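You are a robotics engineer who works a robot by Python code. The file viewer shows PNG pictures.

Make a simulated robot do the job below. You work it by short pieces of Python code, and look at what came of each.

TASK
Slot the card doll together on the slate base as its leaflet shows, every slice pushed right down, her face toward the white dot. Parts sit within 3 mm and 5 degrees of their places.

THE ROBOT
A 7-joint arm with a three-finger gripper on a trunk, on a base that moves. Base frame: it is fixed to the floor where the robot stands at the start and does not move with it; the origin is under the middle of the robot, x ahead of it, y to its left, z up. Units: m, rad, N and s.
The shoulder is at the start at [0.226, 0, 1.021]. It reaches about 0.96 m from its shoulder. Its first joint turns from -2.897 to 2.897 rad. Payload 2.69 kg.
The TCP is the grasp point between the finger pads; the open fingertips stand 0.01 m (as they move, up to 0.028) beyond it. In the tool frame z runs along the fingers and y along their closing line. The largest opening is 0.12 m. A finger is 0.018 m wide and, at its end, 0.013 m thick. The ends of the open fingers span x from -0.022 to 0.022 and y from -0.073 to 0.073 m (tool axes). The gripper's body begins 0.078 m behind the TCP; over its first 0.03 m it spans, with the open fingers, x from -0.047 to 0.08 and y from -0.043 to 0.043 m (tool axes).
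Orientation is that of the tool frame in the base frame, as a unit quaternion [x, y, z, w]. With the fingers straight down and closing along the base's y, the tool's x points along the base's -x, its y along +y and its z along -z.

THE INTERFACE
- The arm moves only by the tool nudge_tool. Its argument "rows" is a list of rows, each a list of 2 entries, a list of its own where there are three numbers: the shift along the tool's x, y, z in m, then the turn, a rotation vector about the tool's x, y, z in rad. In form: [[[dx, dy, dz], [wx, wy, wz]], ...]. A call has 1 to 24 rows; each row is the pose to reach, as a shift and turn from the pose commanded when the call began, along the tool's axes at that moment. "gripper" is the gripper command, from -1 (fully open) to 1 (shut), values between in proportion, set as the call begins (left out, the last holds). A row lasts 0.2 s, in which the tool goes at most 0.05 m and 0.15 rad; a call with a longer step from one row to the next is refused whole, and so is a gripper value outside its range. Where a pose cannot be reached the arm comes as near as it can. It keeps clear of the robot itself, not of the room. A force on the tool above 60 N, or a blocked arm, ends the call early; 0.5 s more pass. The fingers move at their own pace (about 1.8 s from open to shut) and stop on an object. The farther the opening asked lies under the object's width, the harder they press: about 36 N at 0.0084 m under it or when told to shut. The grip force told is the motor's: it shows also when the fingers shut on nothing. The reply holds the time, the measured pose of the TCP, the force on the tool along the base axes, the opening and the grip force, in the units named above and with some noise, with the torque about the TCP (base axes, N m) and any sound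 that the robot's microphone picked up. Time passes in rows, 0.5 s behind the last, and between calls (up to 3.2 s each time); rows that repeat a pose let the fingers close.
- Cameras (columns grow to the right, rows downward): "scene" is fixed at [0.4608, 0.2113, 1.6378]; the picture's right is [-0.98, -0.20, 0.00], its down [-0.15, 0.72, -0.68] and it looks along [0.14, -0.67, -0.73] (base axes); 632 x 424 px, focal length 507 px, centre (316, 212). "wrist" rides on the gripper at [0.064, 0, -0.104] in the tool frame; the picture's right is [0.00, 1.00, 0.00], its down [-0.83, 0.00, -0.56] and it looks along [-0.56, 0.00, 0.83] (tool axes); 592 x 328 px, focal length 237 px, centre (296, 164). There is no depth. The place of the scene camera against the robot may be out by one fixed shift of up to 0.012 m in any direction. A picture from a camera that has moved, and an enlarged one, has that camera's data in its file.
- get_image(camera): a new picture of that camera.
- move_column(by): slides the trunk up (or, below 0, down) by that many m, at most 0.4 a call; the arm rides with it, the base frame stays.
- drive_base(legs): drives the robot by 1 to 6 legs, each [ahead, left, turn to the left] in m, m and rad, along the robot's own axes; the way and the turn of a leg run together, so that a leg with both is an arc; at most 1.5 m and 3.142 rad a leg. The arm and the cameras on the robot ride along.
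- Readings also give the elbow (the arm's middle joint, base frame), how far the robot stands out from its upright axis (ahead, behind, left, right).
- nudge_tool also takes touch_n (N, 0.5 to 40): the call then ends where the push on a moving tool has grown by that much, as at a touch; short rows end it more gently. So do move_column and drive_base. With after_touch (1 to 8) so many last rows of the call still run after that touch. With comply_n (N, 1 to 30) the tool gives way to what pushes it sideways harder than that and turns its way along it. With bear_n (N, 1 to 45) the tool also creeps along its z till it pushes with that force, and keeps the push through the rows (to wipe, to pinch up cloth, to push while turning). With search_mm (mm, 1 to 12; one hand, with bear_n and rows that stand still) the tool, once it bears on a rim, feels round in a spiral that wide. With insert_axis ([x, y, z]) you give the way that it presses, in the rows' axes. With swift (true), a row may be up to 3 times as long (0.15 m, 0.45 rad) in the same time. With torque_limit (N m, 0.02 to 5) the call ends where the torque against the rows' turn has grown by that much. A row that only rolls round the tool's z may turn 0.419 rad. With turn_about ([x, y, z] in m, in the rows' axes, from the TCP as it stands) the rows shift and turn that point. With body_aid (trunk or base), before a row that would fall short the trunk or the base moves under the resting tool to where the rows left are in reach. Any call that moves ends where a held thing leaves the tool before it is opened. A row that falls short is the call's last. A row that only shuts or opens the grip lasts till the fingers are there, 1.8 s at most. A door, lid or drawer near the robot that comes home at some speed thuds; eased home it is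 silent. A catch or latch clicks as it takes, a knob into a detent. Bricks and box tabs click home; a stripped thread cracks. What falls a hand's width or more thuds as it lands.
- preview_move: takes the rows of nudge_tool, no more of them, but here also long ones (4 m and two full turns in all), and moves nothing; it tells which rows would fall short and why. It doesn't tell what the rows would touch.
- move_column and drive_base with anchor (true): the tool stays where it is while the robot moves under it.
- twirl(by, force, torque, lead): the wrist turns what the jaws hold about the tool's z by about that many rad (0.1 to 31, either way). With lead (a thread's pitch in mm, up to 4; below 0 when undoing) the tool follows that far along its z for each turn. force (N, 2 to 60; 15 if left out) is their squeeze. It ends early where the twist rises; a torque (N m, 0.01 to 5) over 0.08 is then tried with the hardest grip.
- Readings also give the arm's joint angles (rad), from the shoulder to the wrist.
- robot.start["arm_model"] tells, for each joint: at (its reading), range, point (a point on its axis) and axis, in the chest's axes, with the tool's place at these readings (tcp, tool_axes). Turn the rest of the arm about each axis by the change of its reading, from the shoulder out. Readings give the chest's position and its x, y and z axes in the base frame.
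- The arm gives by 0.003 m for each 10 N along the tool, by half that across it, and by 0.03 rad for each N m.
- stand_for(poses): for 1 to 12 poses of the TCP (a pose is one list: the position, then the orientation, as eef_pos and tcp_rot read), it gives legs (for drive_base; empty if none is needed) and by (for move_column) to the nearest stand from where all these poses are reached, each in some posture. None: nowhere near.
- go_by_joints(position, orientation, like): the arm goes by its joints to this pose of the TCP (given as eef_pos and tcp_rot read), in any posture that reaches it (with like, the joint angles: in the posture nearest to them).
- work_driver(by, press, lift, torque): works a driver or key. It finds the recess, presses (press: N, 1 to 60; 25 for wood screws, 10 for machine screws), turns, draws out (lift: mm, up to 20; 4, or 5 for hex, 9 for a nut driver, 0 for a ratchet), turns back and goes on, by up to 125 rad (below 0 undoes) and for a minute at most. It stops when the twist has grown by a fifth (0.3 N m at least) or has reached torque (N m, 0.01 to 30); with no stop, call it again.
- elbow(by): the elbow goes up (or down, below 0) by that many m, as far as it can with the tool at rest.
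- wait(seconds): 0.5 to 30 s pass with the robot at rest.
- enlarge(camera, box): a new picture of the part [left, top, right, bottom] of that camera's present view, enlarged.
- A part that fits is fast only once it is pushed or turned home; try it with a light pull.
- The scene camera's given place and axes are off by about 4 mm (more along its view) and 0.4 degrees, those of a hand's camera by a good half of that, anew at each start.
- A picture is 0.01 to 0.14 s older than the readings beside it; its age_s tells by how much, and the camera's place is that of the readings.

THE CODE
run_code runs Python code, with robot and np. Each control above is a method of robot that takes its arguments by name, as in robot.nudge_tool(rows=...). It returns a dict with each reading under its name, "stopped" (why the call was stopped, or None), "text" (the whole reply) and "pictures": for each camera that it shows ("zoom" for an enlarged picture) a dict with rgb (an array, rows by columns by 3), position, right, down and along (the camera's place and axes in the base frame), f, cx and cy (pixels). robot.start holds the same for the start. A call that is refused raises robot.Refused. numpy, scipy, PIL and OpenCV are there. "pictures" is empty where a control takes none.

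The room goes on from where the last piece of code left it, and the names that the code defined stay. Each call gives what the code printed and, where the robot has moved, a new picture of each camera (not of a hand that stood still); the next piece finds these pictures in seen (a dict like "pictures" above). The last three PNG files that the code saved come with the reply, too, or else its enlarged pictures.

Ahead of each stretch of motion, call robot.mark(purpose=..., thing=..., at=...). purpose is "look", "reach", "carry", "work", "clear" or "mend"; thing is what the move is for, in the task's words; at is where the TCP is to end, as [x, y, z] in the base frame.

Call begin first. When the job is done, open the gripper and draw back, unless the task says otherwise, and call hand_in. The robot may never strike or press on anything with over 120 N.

Request:
begin()

```text
The code runs in /workdir/runs/start0.
time_s: 0.0
eef_pos: [0.5357, 0.0619, 1.0364]
tcp_rot: [0.001, 1.0, 0.0, 0.0]
force: [-0.3, 0.5, 0.5]
torque: [0.01, -0.04, 0.01]
gripper_width: 0.12
grip_force: 0.1
joint angles: [-1.456, 1.983, 1.005, 2.155, 0.908, 1.759, 2.255]
elbow: [0.2955, 0.3168, 1.1834]
trunk travel left (down, up): [-0.598, 0.015]
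robot x, y, heading: [0.0016, 0.0007, 0.004]
stands out: [0.586, 0.306, 0.392, 0.306]
chest position: [0.1267, 0.0009, 1.021]
chest axes: [[1.0, 0.0, 0.0], [0.0, 1.0, 0.0], [0.0, 0.0, 1.0]]
at 0 s; pictures: scene, wrist
```

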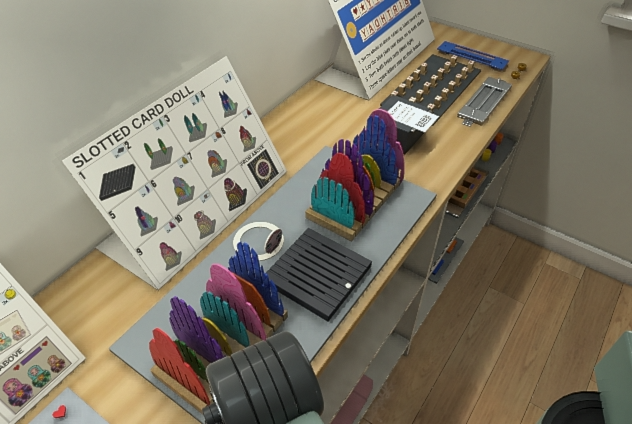

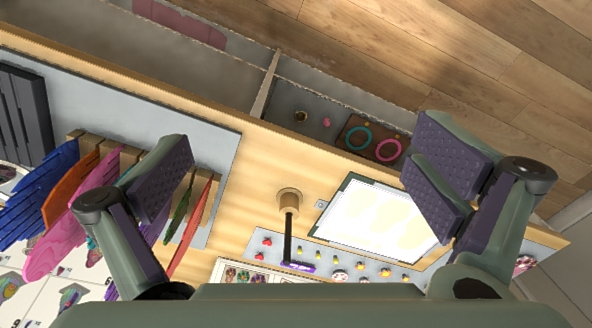

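```python
print(robot.start.keys())
for k,v in robot.start.items():
    if k not in('pictures',): print(k, v)
for k,p in robot.start['pictures'].items():
    print(k,{a:b for a,b in p.items() if a!='rgb'})
a=robot.enlarge(camera='scene',box=[55,50,295,295])
b=robot.enlarge(camera='scene',box=[130,200,380,424])
c=robot.enlarge(camera='scene',box=[280,90,440,260])
```

```text
dict_keys(['stopped', 'text', 'time_s', 'eef_pos', 'tcp_rot', 'force', 'torque', 'gripper_width', 'grip_force', 'joint angles', 'elbow', 'trunk travel left (down, up)', 'robot x, y, heading', 'stands out', 'chest position', 'chest axes', 'pictures', 'arm_model'])
stopped None
text time_s: 0.0
eef_pos: [0.5357, 0.0619, 1.0364]
tcp_rot: [0.001, 1.0, 0.0, 0.0]
force: [-0.3, 0.5, 0.5]
torque: [0.01, -0.04, 0.01]
gripper_width: 0.12
grip_force: 0.1
joint angles: [-1.456, 1.983, 1.005, 2.155, 0.908, 1.759, 2.255]
elbow: [0.2955, 0.3168, 1.1834]
trunk travel left (down, up): [-0.598, 0.015]
robot x, y, heading: [0.0016, 0.0007, 0.004]
stands out: [0.586, 0.306, 0.392, 0.306]
chest position: [0.1267, 0.0009, 1.021]
chest axes: [[1.0, 0.0, 0.0], [0.0, 1.0, 0.0], [0.0, 0.0, 1.0]]
time_s 0.0
eef_pos [0.5357, 0.0619, 1.0364]
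tcp_rot [0.001, 1.0, 0.0, 0.0]
force [-0.3, 0.5, 0.5]
torque [0.01, -0.04, 0.01]
gripper_width 0.12
grip_force 0.1
joint angles [-1.456, 1.983, 1.005, 2.155, 0.908, 1.759, 2.255]
elbow [0.2955, 0.3168, 1.1834]
trunk travel left (down, up) [-0.598, 0.015]
robot x, y, heading [0.0016, 0.0007, 0.004]
stands out [0.586, 0.306, 0.392, 0.306]
chest position [0.1267, 0.0009, 1.021]
chest axes [[1.0, 0.0, 0.0], [0.0, 1.0, 0.0], [0.0, 0.0, 1.0]]
arm_model {'at': [-1.4556, 1.98322, 1.00618, 2.15478, 0.90757, 1.75982, 2.25584], 'range': [[-2.86234, 2.86234], [-1.15192, 2.16421], [-2.56563, 2.56563], [0.03491, 2.56563], [-2.86234, 2.86234], [-2.00713, 2.00713], [-3.00197, 3.00197]], 'point': [[0.1, 0.0, 0.1], [0.1, 0.0, 0.0], [0.1114, 0.0983, 0.0433], [0.1667, 0.3167, 0.1616], [0.2572, 0.2498, 0.2046], [0.4093, 0.0636, 0.2506], [0.4093, 0.0636, 0.1806]], 'axis': [[0.0, 0.0, -1.0], [0.9934, -0.115, 0.0], [0.1054, 0.9101, 0.4009], [0.5705, 0.2748, -0.7739], [0.6214, -0.7606, 0.1879], [0.7744, 0.6327, 0.0], [0.0001, 0.0, -1.0]], 'slides': [False, False, False, False, False, False, False], 'tcp': [0.4093, 0.0636, 0.0152], 'tool_axes': [[-1.0, 0.0, -0.0001], [0.0, 1.0, 0.0], [0.0001, 0.0, -1.0]]}
scene {'position': array([0.4608, 0.2113, 1.6378]), 'right': array([-0.979 , -0.2041,  0.    ]), 'down': array([-0.1494,  0.7167, -0.6812]), 'along': array([ 0.139 , -0.6669, -0.7321]), 'f': 507.2, 'cx': 316.0, 'cy': 212.0, 'age_s': 0.041}
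wrist {'position': array([0.4721, 0.0628, 1.1408]), 'right': array([-3.1e-03,  1.0e+00,  5.0e-04]), 'down': array([0.8311, 0.0022, 0.5562]), 'along': array([ 0.5562,  0.0021, -0.8311]), 'f': 236.8, 'cx': 296.0, 'cy': 164.0, 'age_s': 0.048}
at 0 s; pictures: 002_zoom.png, 003_zoom.png, 004_zoom.png
```

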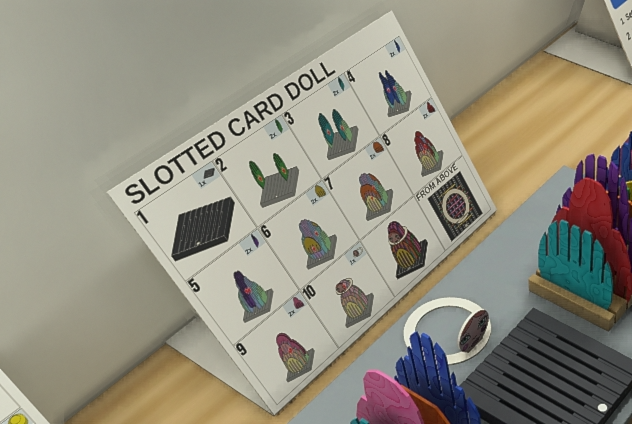

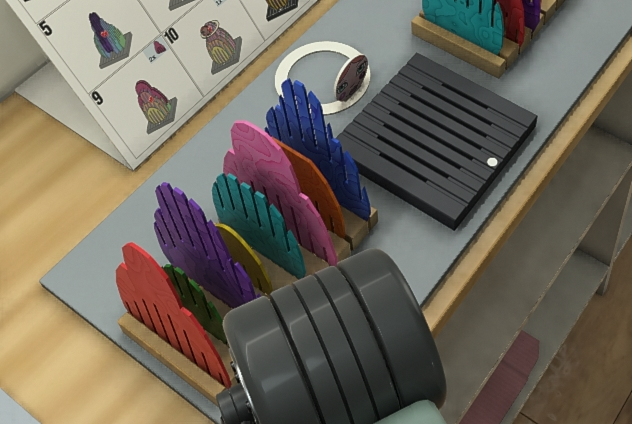

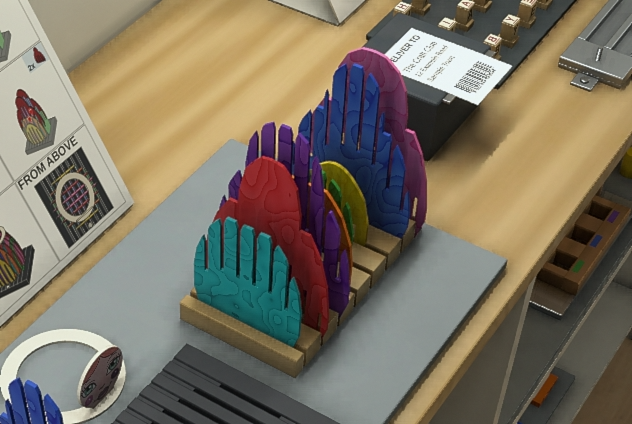

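```python
from PIL import Image
import cv2, os
def zoom(cam,box,name=None,scale=2):
    r=robot.enlarge(camera=cam,box=box)
    p=r['pictures']['zoom']
    if name:
        im=Image.fromarray(p['rgb']); im=im.resize((int(im.width*scale),int(im.height*scale)),Image.LANCZOS); im.save(name)
    return p
p1=zoom('scene',[80,125,185,200],'l1.png')
p2=zoom('scene',[160,70,265,145],'l2.png')
p3=zoom('scene',[190,115,295,190],'l3.png')
print(p1['rgb'].shape,{a:b for a,b in p1.items() if a!='rgb'})
```

```text
(424, 632, 3) {'position': array([0.4608, 0.2113, 1.6378]), 'right': array([-0.979 , -0.2041,  0.    ]), 'down': array([-0.1494,  0.7167, -0.6812]), 'along': array([ 0.139 , -0.6669, -0.7321]), 'f': 2867.1, 'cx': 1353.4, 'cy': 491.8, 'age_s': 0.041}
at 0 s; pictures: l1.png, l2.png, l3.png
```

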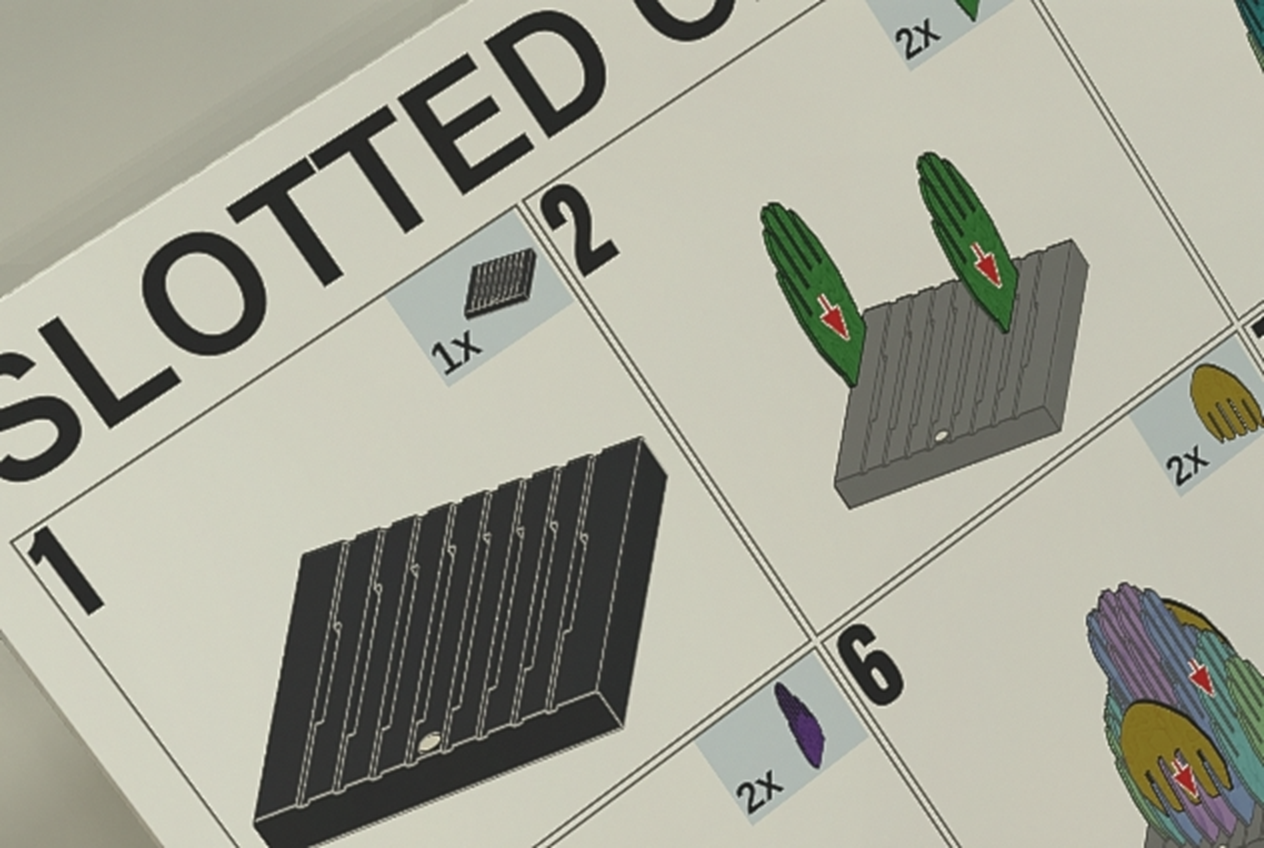

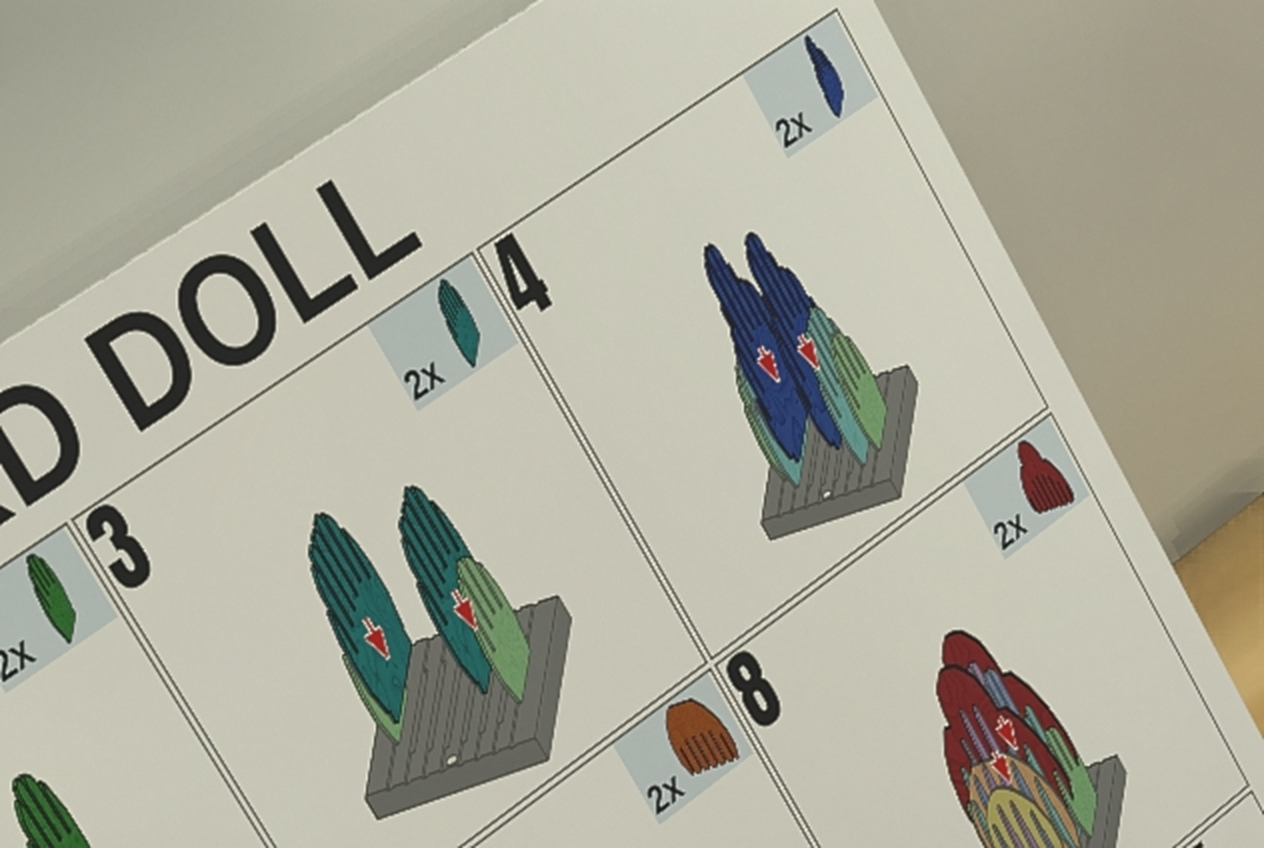

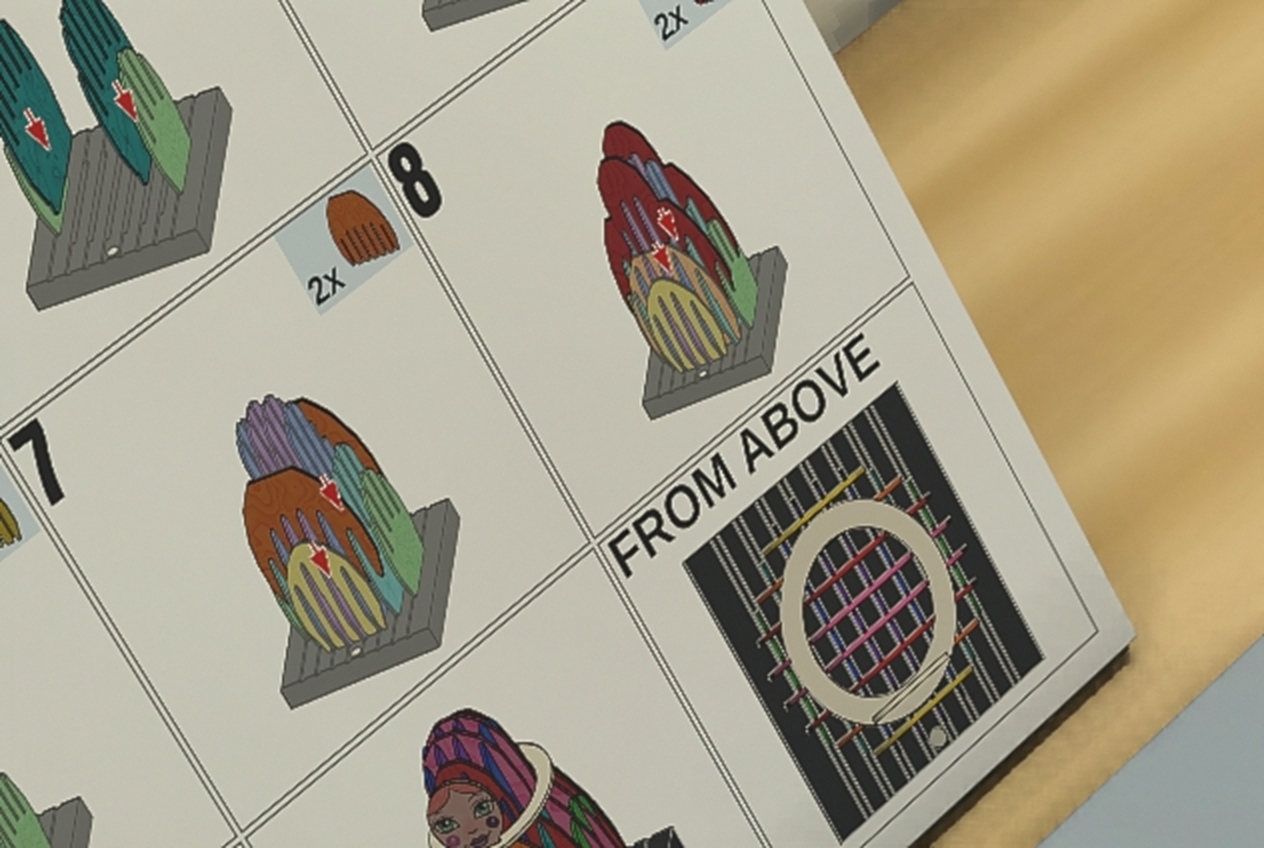

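```python
p1=zoom('scene',[115,180,220,290],'l1.png')
p2=zoom('scene',[175,165,280,240],'l2.png')
p3=zoom('scene',[260,220,375,325],'l3.png')
```

```text
at 0 s; pictures: l1.png, l2.png, l3.png
```

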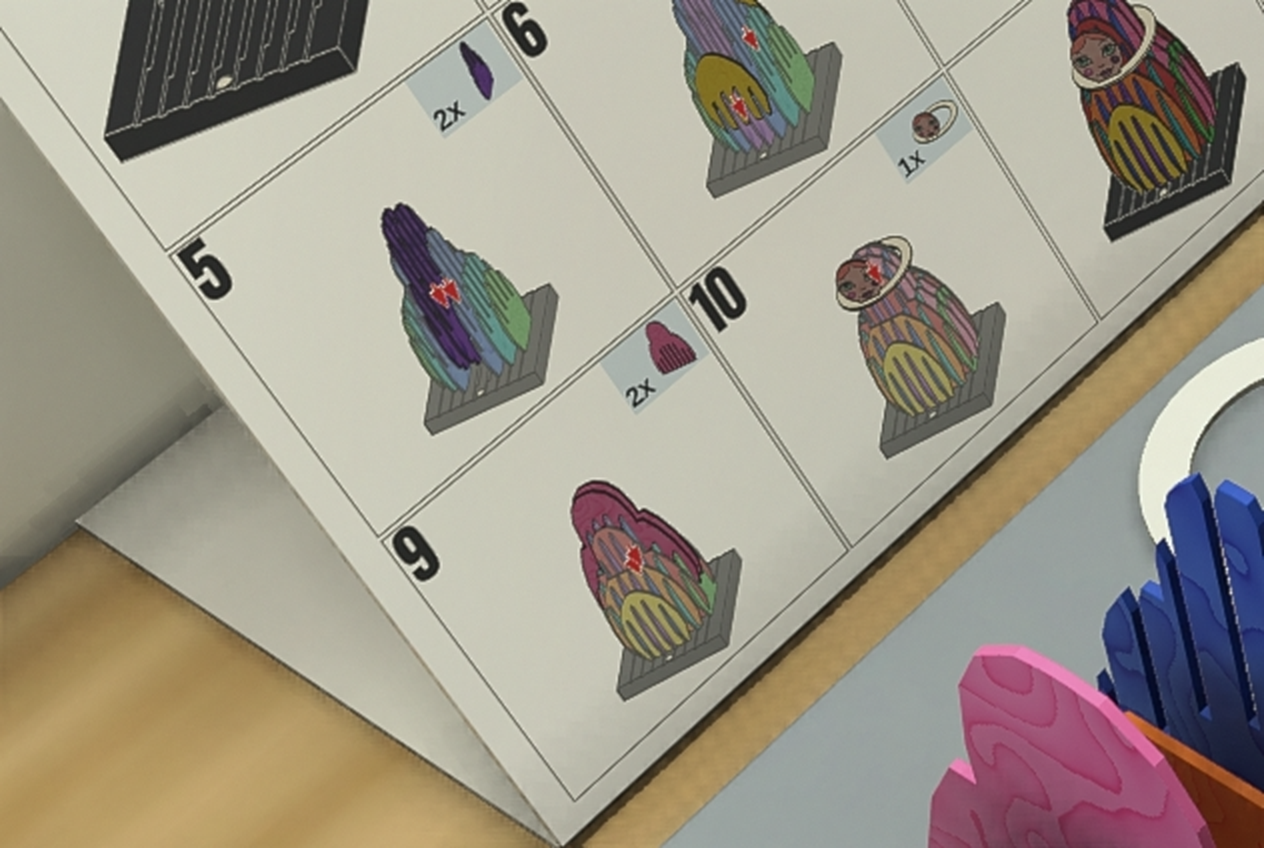

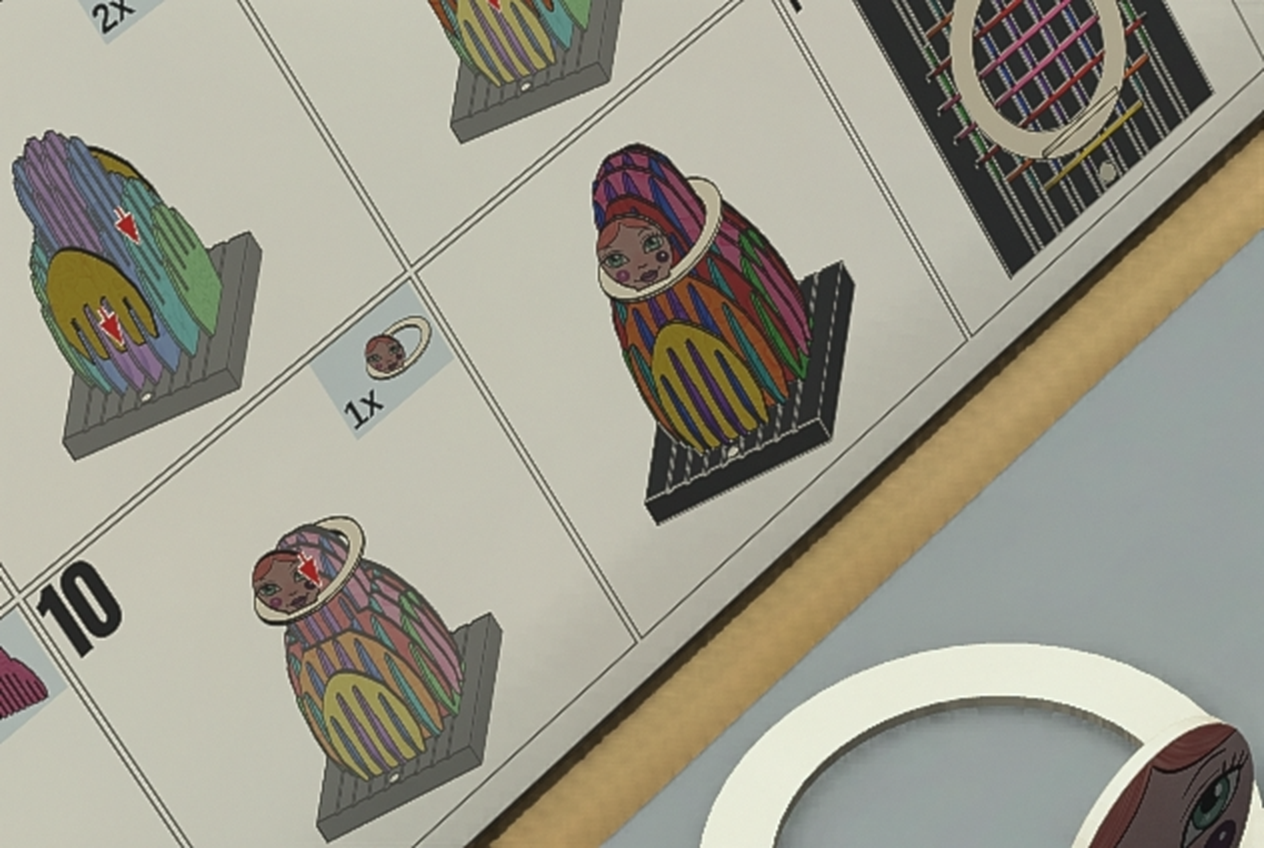

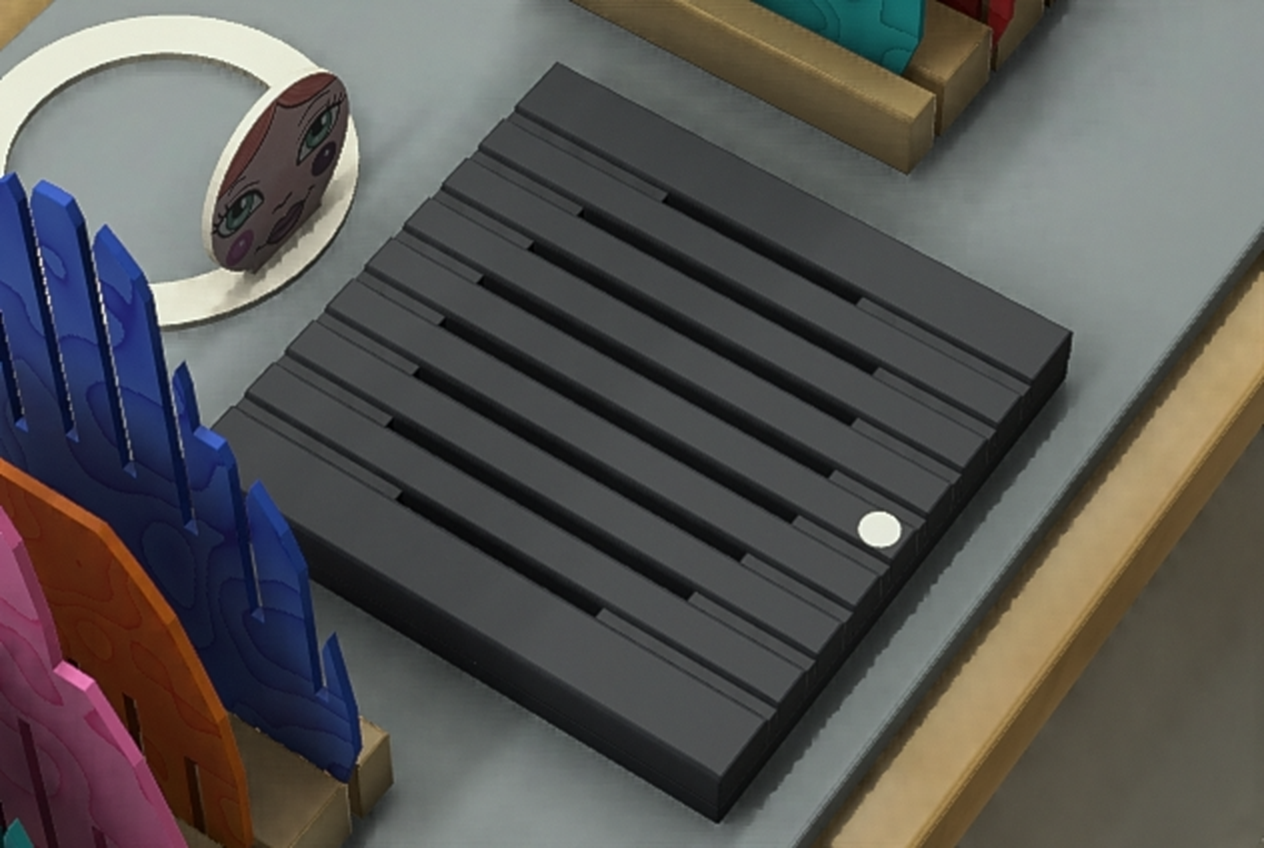

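```python
p1=zoom('scene',[290,100,420,250],'l1.png')
p2=zoom('scene',[190,230,310,350],'l2.png')
p3=zoom('scene',[130,290,260,424],'l3.png')
```

```text
at 0 s; pictures: l1.png, l2.png, l3.png
```

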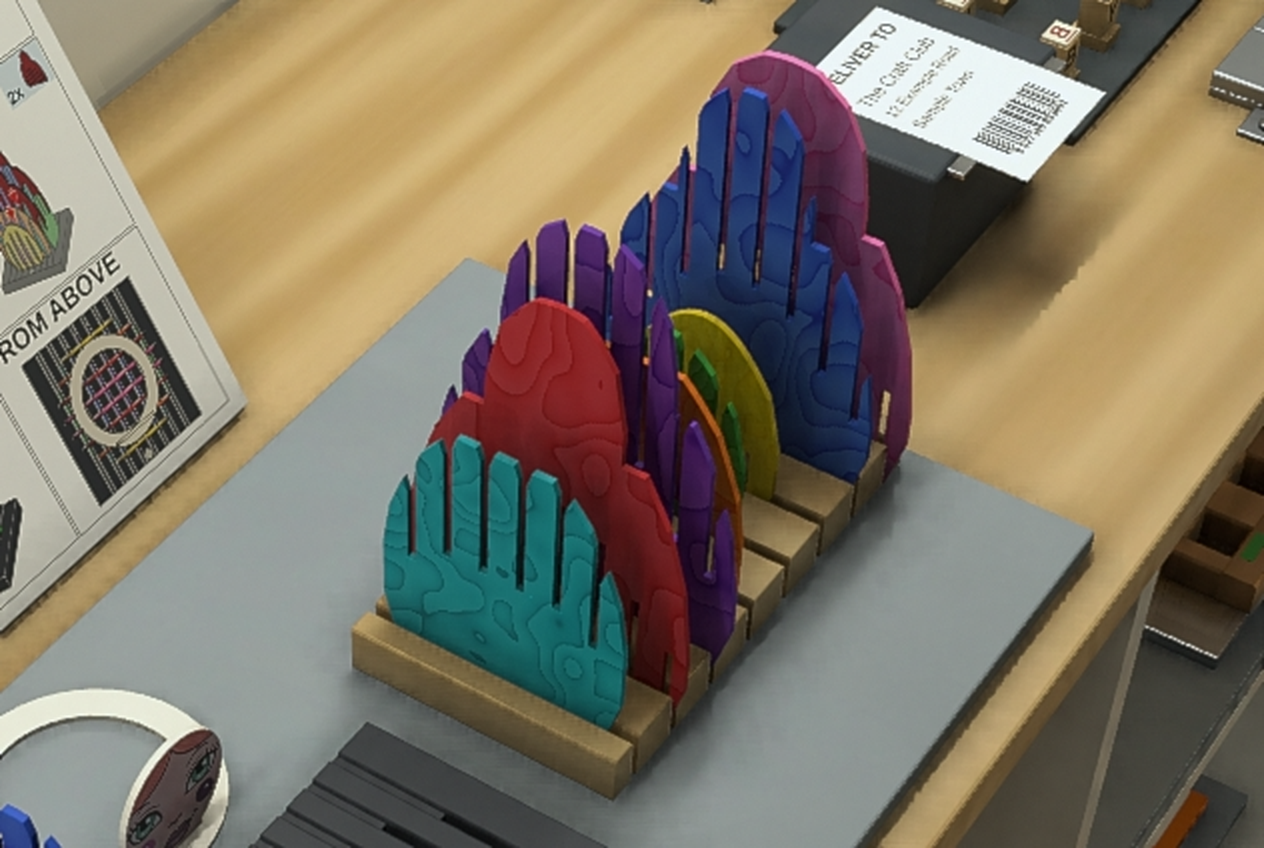

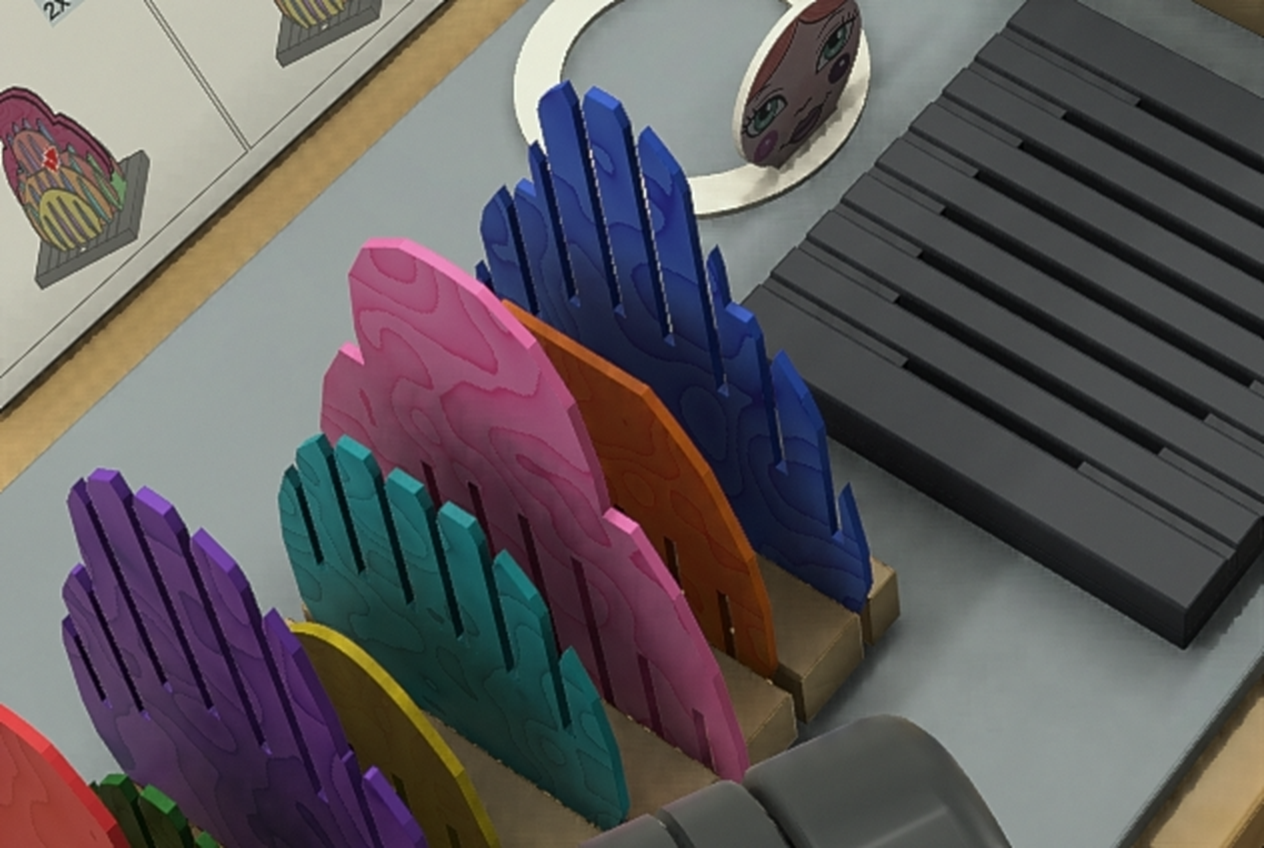

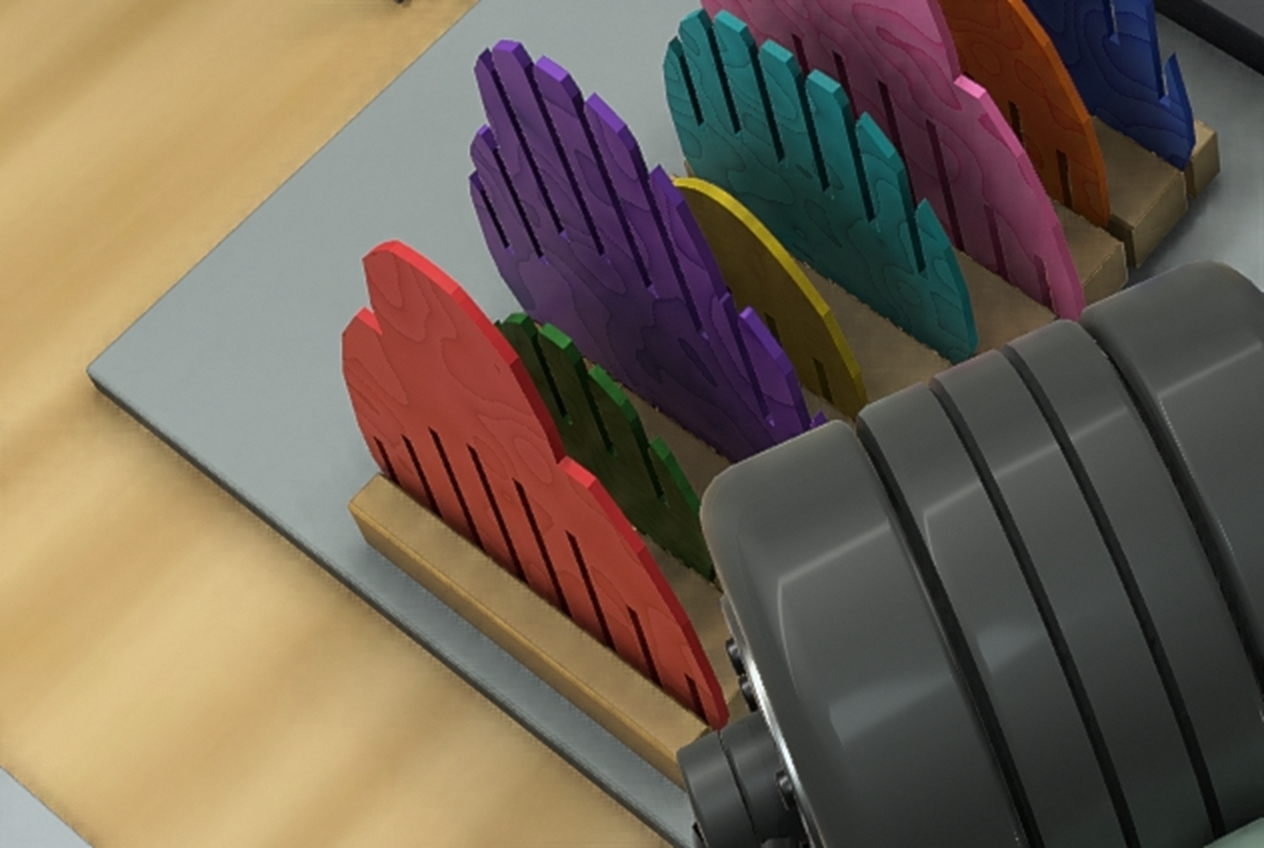

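```python
W0=robot.get_image(camera='wrist')['pictures']['wrist']
S0=robot.get_image(camera='scene')['pictures']['scene']
w1=zoom('wrist',[0,50,130,190],'l1.png')
w2=zoom('wrist',[130,110,260,290],'l2.png')
w3=zoom('wrist',[0,120,180,300],'l3.png')
for w in (w1,w2,w3): print(w['rgb'].shape,{a:b for a,b in w.items() if a!='rgb'})
```

```text
(328, 592, 3) {'position': array([0.4721, 0.0628, 1.1408]), 'right': array([-3.1e-03,  1.0e+00,  5.0e-04]), 'down': array([0.8311, 0.0022, 0.5562]), 'along': array([ 0.5562,  0.0021, -0.8311]), 'f': 554.8, 'cx': 693.5, 'cy': 267.1, 'age_s': 0.048}
(328, 592, 3) {'position': array([0.4721, 0.0628, 1.1408]), 'right': array([-3.1e-03,  1.0e+00,  5.0e-04]), 'down': array([0.8311, 0.0022, 0.5562]), 'along': array([ 0.5562,  0.0021, -0.8311]), 'f': 431.5, 'cx': 480.0, 'cy': 98.4, 'age_s': 0.048}
(328, 592, 3) {'position': array([0.4721, 0.0628, 1.1408]), 'right': array([-3.1e-03,  1.0e+00,  5.0e-04]), 'down': array([0.8311, 0.0022, 0.5562]), 'along': array([ 0.5562,  0.0021, -0.8311]), 'f': 431.5, 'cx': 539.4, 'cy': 80.2, 'age_s': 0.048}
at 0 s; pictures: l1.png, l2.png, l3.png
```

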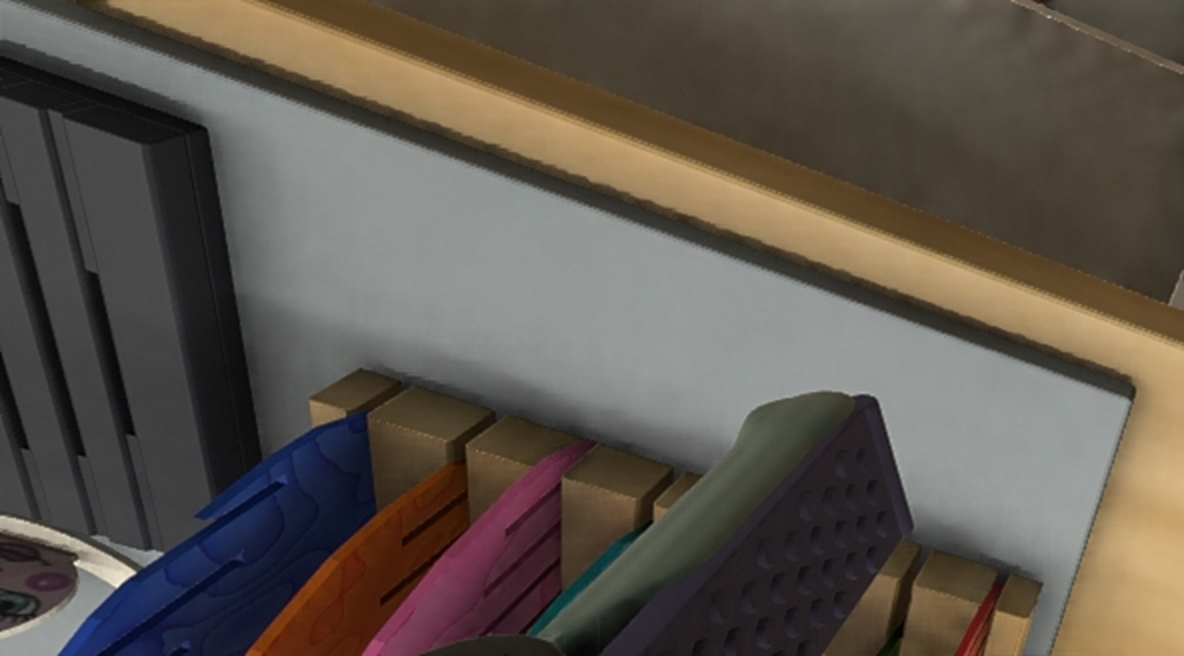

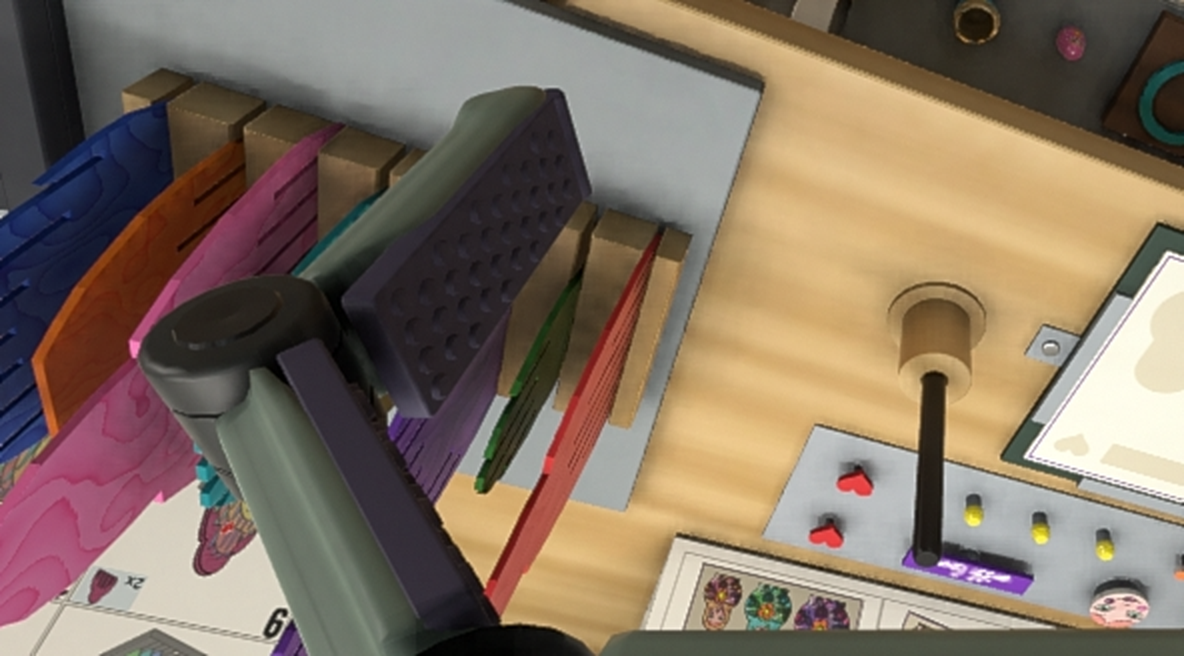

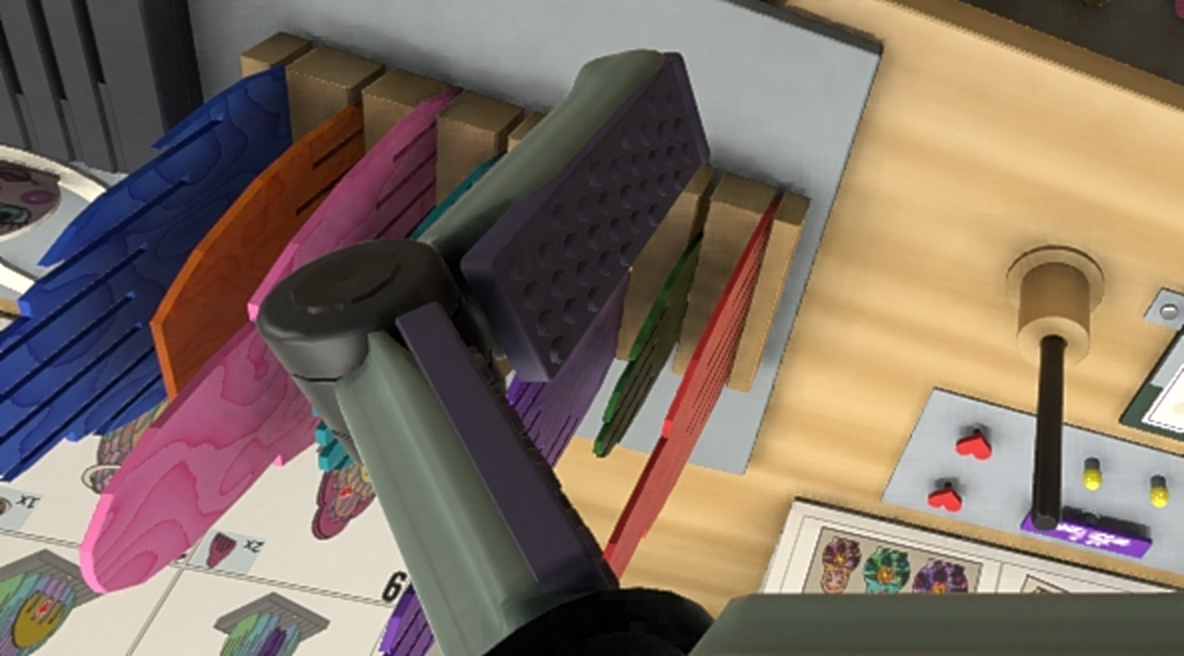

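```python
def ray(p,u,v,s=1):
    # u,v in pixels of picture upscaled by s (continuous coords)
    u=u/s; v=v/s
    d=p['along']+p['right']*(u-p['cx'])/p['f']+p['down']*(v-p['cy'])/p['f']
    return np.array(p['position']),d/np.linalg.norm(d)
def tri(*rays):
    A=np.zeros((3,3));b=np.zeros(3)
    for o,d in rays:
        M=np.eye(3)-np.outer(d,d);A+=M;b+=M@o
    x=np.linalg.solve(A,b)
    return x,[np.linalg.norm((np.eye(3)-np.outer(d,d))@(x-o)) for o,d in rays]
def onz(r,z):
    o,d=r; return o+d*(z-o[2])/d[2]
def proj(p,X,s=1):
    X=np.asarray(X,float); d=X-p['position']
    z=d@p['along']
    return np.stack([(p['cx']+p['f']*(d@p['right'])/z)*s,(p['cy']+p['f']*(d@p['down'])/z)*s],-1)
np.set_printoptions(precision=4,suppress=True,linewidth=150)
sb=zoom('scene',[260,220,375,325]); sr1=zoom('scene',[290,100,420,250]); sr2=p2; sr3=p3
print('base top',tri(ray(w1,148,146,2),ray(sb,720,778,2)))
print('base bot',tri(ray(w1,207,128,2),ray(sb,719,822,2)))
print('mat',tri(ray(w2,626,510,2),ray(sr3,88,371,2)))
print('rack top',tri(ray(w1,310,399,2),ray(sr2,897,570,2)))
print('rack bot',tri(ray(w1,361,370,2),ray(sr2,899,613,2)))
print('rack end top',tri(ray(w2,629,428,2),ray(sr3,349,507,2)))
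print('orange top',tri(ray(w3,155,322,2),ray(sr2,646,388,2)))
print('pink shoulder',tri(ray(w3,255,312,2),ray(sr2,612,513,2)))
print('red shoulder',tri(ray(w2,549,463,2),ray(sr3,566,463,2)))
```

```text
base top (array([ 0.544 , -0.2643,  0.8425]), [np.float64(0.006808187024082227), np.float64(0.006808187024082281)])
base bot (array([ 0.5436, -0.263 ,  0.8261]), [np.float64(0.006689960665483858), np.float64(0.0066899606654838364)])
mat (array([ 0.9031, -0.1325,  0.8253]), [np.float64(0.0025451029442443525), np.float64(0.002545102944244224)])
rack top (array([ 0.6159, -0.2552,  0.8497]), [np.float64(0.006020307469676306), np.float64(0.006020307469676239)])
rack bot (array([ 0.6156, -0.2539,  0.8313]), [np.float64(0.005750449885718402), np.float64(0.005750449885718602)])
rack end top (array([ 0.805 , -0.1014,  0.8498]), [np.float64(0.001586142569169535), np.float64(0.0015861425691696125)])
orange top (array([ 0.6672, -0.2376,  0.9394]), [np.float64(0.005135876990964734), np.float64(0.005135876990965015)])
pink shoulder (array([ 0.6645, -0.204 ,  0.9383]), [np.float64(0.004342336651383758), np.float64(0.004342336651383795)])
red shoulder (array([ 0.7217, -0.0853,  0.9386]), [np.float64(0.0026894035121334055), np.float64(0.0026894035121334853)])
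at 0 s; pictures: 019_zoom.png, 020_zoom.png
```

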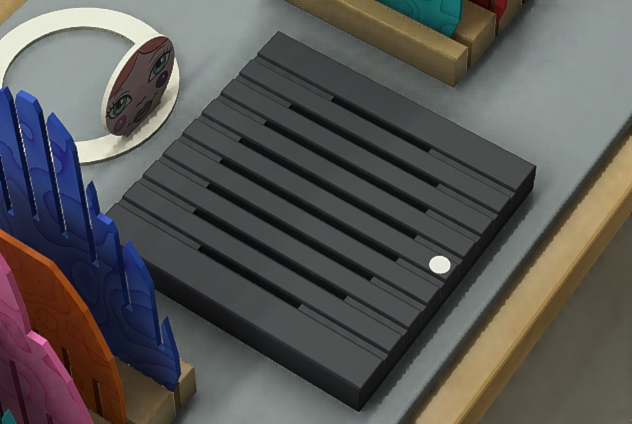

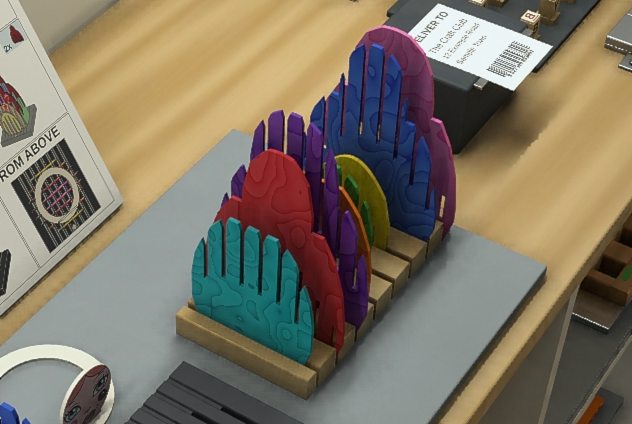

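```python
zt=0.845
B={'A':(557,63),'B':(1073,332),'C':(720,778),'dot':(879,529)}
P={k:onz(ray(sb,*v,2),zt) for k,v in B.items()}
for k in P: print(k,P[k])
print(np.linalg.norm(P['A']-P['B']),np.linalg.norm(P['C']-P['B']))
e1=P['A']-P['B'];e2=P['C']-P['B']
print(np.degrees(np.arctan2(e1[1],e1[0])),np.degrees(np.arctan2(e2[1],e2[0])))
gr=[((666,197),(858,301)),((582,211),(874,371)),((531,246),(853,423)),((481,280),(831,475)),((443,321),(794,521)),((416,372),(742,559)),((390,423),(690,597)),((398,494),(598,613))]
cen=(P['A']+P['C'])/2
a=e1/np.linalg.norm(e1); b=np.array([-a[1],a[0],0])
print('cen',cen)
for g in gr:
    q=[onz(ray(sb,*v,2),zt-0.002) for v in g]
    print([((x-cen)@a*1000).round(1) for x in q],[((x-cen)@b*1000).round(1) for x in q])
# racks
for nm,p,pts in (('R1',sr1,[(351,625),(613,764),(634,742),(884,447)]),('R2',sr2,[(897,570),(876,594),(861,615),(800,685),(793,700)]),('R2b',sr3,[(349,507),(381,474)])):
    for v in pts:
        x=onz(ray(p,*v,2),0.848); print(nm,v,x,((x-cen)@a*1000).round(1),((x-cen)@b*1000).round(1))
for v in [(110,349),(437,195),(325,146),(233,245),(284,243),(258,223),(258,259)]:
    x=onz(ray(S0,*v),0.827); print(v,x,((x-cen)@a*1000).round(1),((x-cen)@b*1000).round(1))
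for v in [(160,288),(286,171),(549,53),(240,424)]:
    x=onz(ray(S0,*v),0.822); print(v,x,((x-cen)@a*1000).round(1),((x-cen)@b*1000).round(1))
```

```text
A [ 0.618  -0.4638  0.845 ]
B [ 0.4769 -0.4047  0.845 ]
C [ 0.5374 -0.2654  0.845 ]
dot [ 0.5137 -0.3383  0.845 ]
0.15293954023507836 0.1518876426265229
-22.715299718437027 66.51341783089433
cen [ 0.5777 -0.3646  0.845 ]
[np.float64(28.4), np.float64(-28.7)] [np.float64(-56.4), np.float64(-55.8)]
[np.float64(43.2), np.float64(-43.2)] [np.float64(-40.8), np.float64(-40.0)]
[np.float64(47.2), np.float64(-47.3)] [np.float64(-24.5), np.float64(-24.0)]
[np.float64(51.2), np.float64(-51.1)] [np.float64(-8.8), np.float64(-8.3)]
[np.float64(51.4), np.float64(-51.0)] [np.float64(6.7), np.float64(7.6)]
[np.float64(47.6), np.float64(-46.8)] [np.float64(22.8), np.float64(23.4)]
[np.float64(43.8), np.float64(-42.7)] [np.float64(38.5), np.float64(39.0)]
[np.float64(29.9), np.float64(-27.7)] [np.float64(53.9), np.float64(54.5)]
R1 (351, 625) [ 0.634  -0.5076  0.848 ] 107.2 -110.2
R1 (613, 764) [ 0.5264 -0.4599  0.848 ] -10.5 -107.7
R1 (634, 742) [ 0.5206 -0.4718  0.848 ] -11.3 -120.9
R1 (884, 447) [ 0.4463 -0.6465  0.848 ] -12.3 -310.8
R2 (897, 570) [ 0.6115 -0.2601  0.848 ] -9.2 109.5
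R2 (876, 594) [ 0.615  -0.2521  0.848 ] -9.0 118.1
R2 (861, 615) [ 0.6172 -0.2454  0.848 ] -9.6 125.1
R2 (800, 685) [ 0.6271 -0.223   0.848 ] -9.1 149.6
R2 (793, 700) [ 0.6277 -0.2186  0.848 ] -10.2 153.9
R2b (349, 507) [ 0.8056 -0.1038  0.848 ] 109.5 328.6
R2b (381, 474) [ 0.8013 -0.114   0.848 ] 109.5 317.4
(110, 349) [ 0.9    -0.1342  0.827 ] 208.4 336.9
(437, 195) [ 0.3584 -0.6342  0.827 ] -98.2 -333.4
(325, 146) [ 0.6386 -0.7511  0.827 ] 205.4 -333.1
(233, 245) [ 0.7631 -0.4016  0.827 ] 185.3 37.5
(284, 243) [ 0.6616 -0.4282  0.827 ] 101.9 -26.2
(258, 223) [ 0.7297 -0.4705  0.827 ] 181.1 -39.0
(258, 259) [ 0.7026 -0.3772  0.827 ] 120.0 36.6
(160, 288) [ 0.8693 -0.2745  0.822 ] 234.2 195.7
(286, 171) [ 0.7126 -0.6476  0.822 ] 233.7 -208.9
(549, 53) [ 0.0456 -1.3389  0.822 ] -114.6 -1104.2
(240, 424) [ 0.6399 -0.0589  0.822 ] -60.7 306.0
at 0 s; pictures: none, as the robot has not moved
```

```python
Z=np.array([0,0,1.0])
def rect(p,o,ex,ey,xr,yr,res=0.00025,grid=0.01):
    xs=np.arange(xr[0],xr[1],res); ys=np.arange(yr[1],yr[0],-res)
    X=o+xs[None,:,None]*ex+ys[:,None,None]*ey
    uv=proj(p,X)-0.5
    im=cv2.remap(p['rgb'],uv[...,0].astype(np.float32),uv[...,1].astype(np.float32),cv2.INTER_CUBIC)
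    im=np.ascontiguousarray(im)
    if grid:
        ov=im.copy()
        for g in np.arange(np.ceil(xr[0]/grid),xr[1]/grid):
            c=int(round((g*grid-xr[0])/res)); cv2.line(ov,(c,0),(c,im.shape[0]),(255,255,255),1)
        for g in np.arange(np.ceil(yr[0]/grid),yr[1]/grid):
            r=int(round((yr[1]-g*grid)/res)); cv2.line(ov,(0,r),(im.shape[1],r),(255,255,255),1)
        im=cv2.addWeighted(im,0.75,ov,0.25,0)
        for g in np.arange(np.ceil(xr[0]/grid),xr[1]/grid):
            if g%2==0:
                c=int(round((g*grid-xr[0])/res)); cv2.putText(im,'%d'%round(g*grid*1000),(c-10,12),0,0.38,(255,255,0),1)
        for g in np.arange(np.ceil(yr[0]/grid),yr[1]/grid):
            r=int(round((yr[1]-g*grid)/res)); cv2.putText(im,'%d'%round(g*grid*1000),(0,r+4),0,0.38,(255,255,0),1)
    return im
c0=cen.copy(); c0[2]=0.827
sR2=zoom('scene',[135,230,310,424])
ims=[]
for i in range(8):
    o=c0+a*0.0485+b*(-0.1195-0.0277*i)
    ims.append(rect(sr1,o,-a,Z,(-0.08,0.08),(0,0.2),res=0.0004))
Image.fromarray(np.vstack([np.hstack(ims[:4]),np.hstack(ims[4:])])).save('l1.png')
ims=[]
for i in range(8):
    o=c0+a*0.05+b*(0.1235+0.0277*i)
    ims.append(rect(sR2,o,-a,Z,(-0.08,0.08),(0,0.2),res=0.0004))
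Image.fromarray(np.vstack([np.hstack(ims[:4]),np.hstack(ims[4:])])).save('l2.png')
```

```text
at 0 s; pictures: l1.png, l2.png
```

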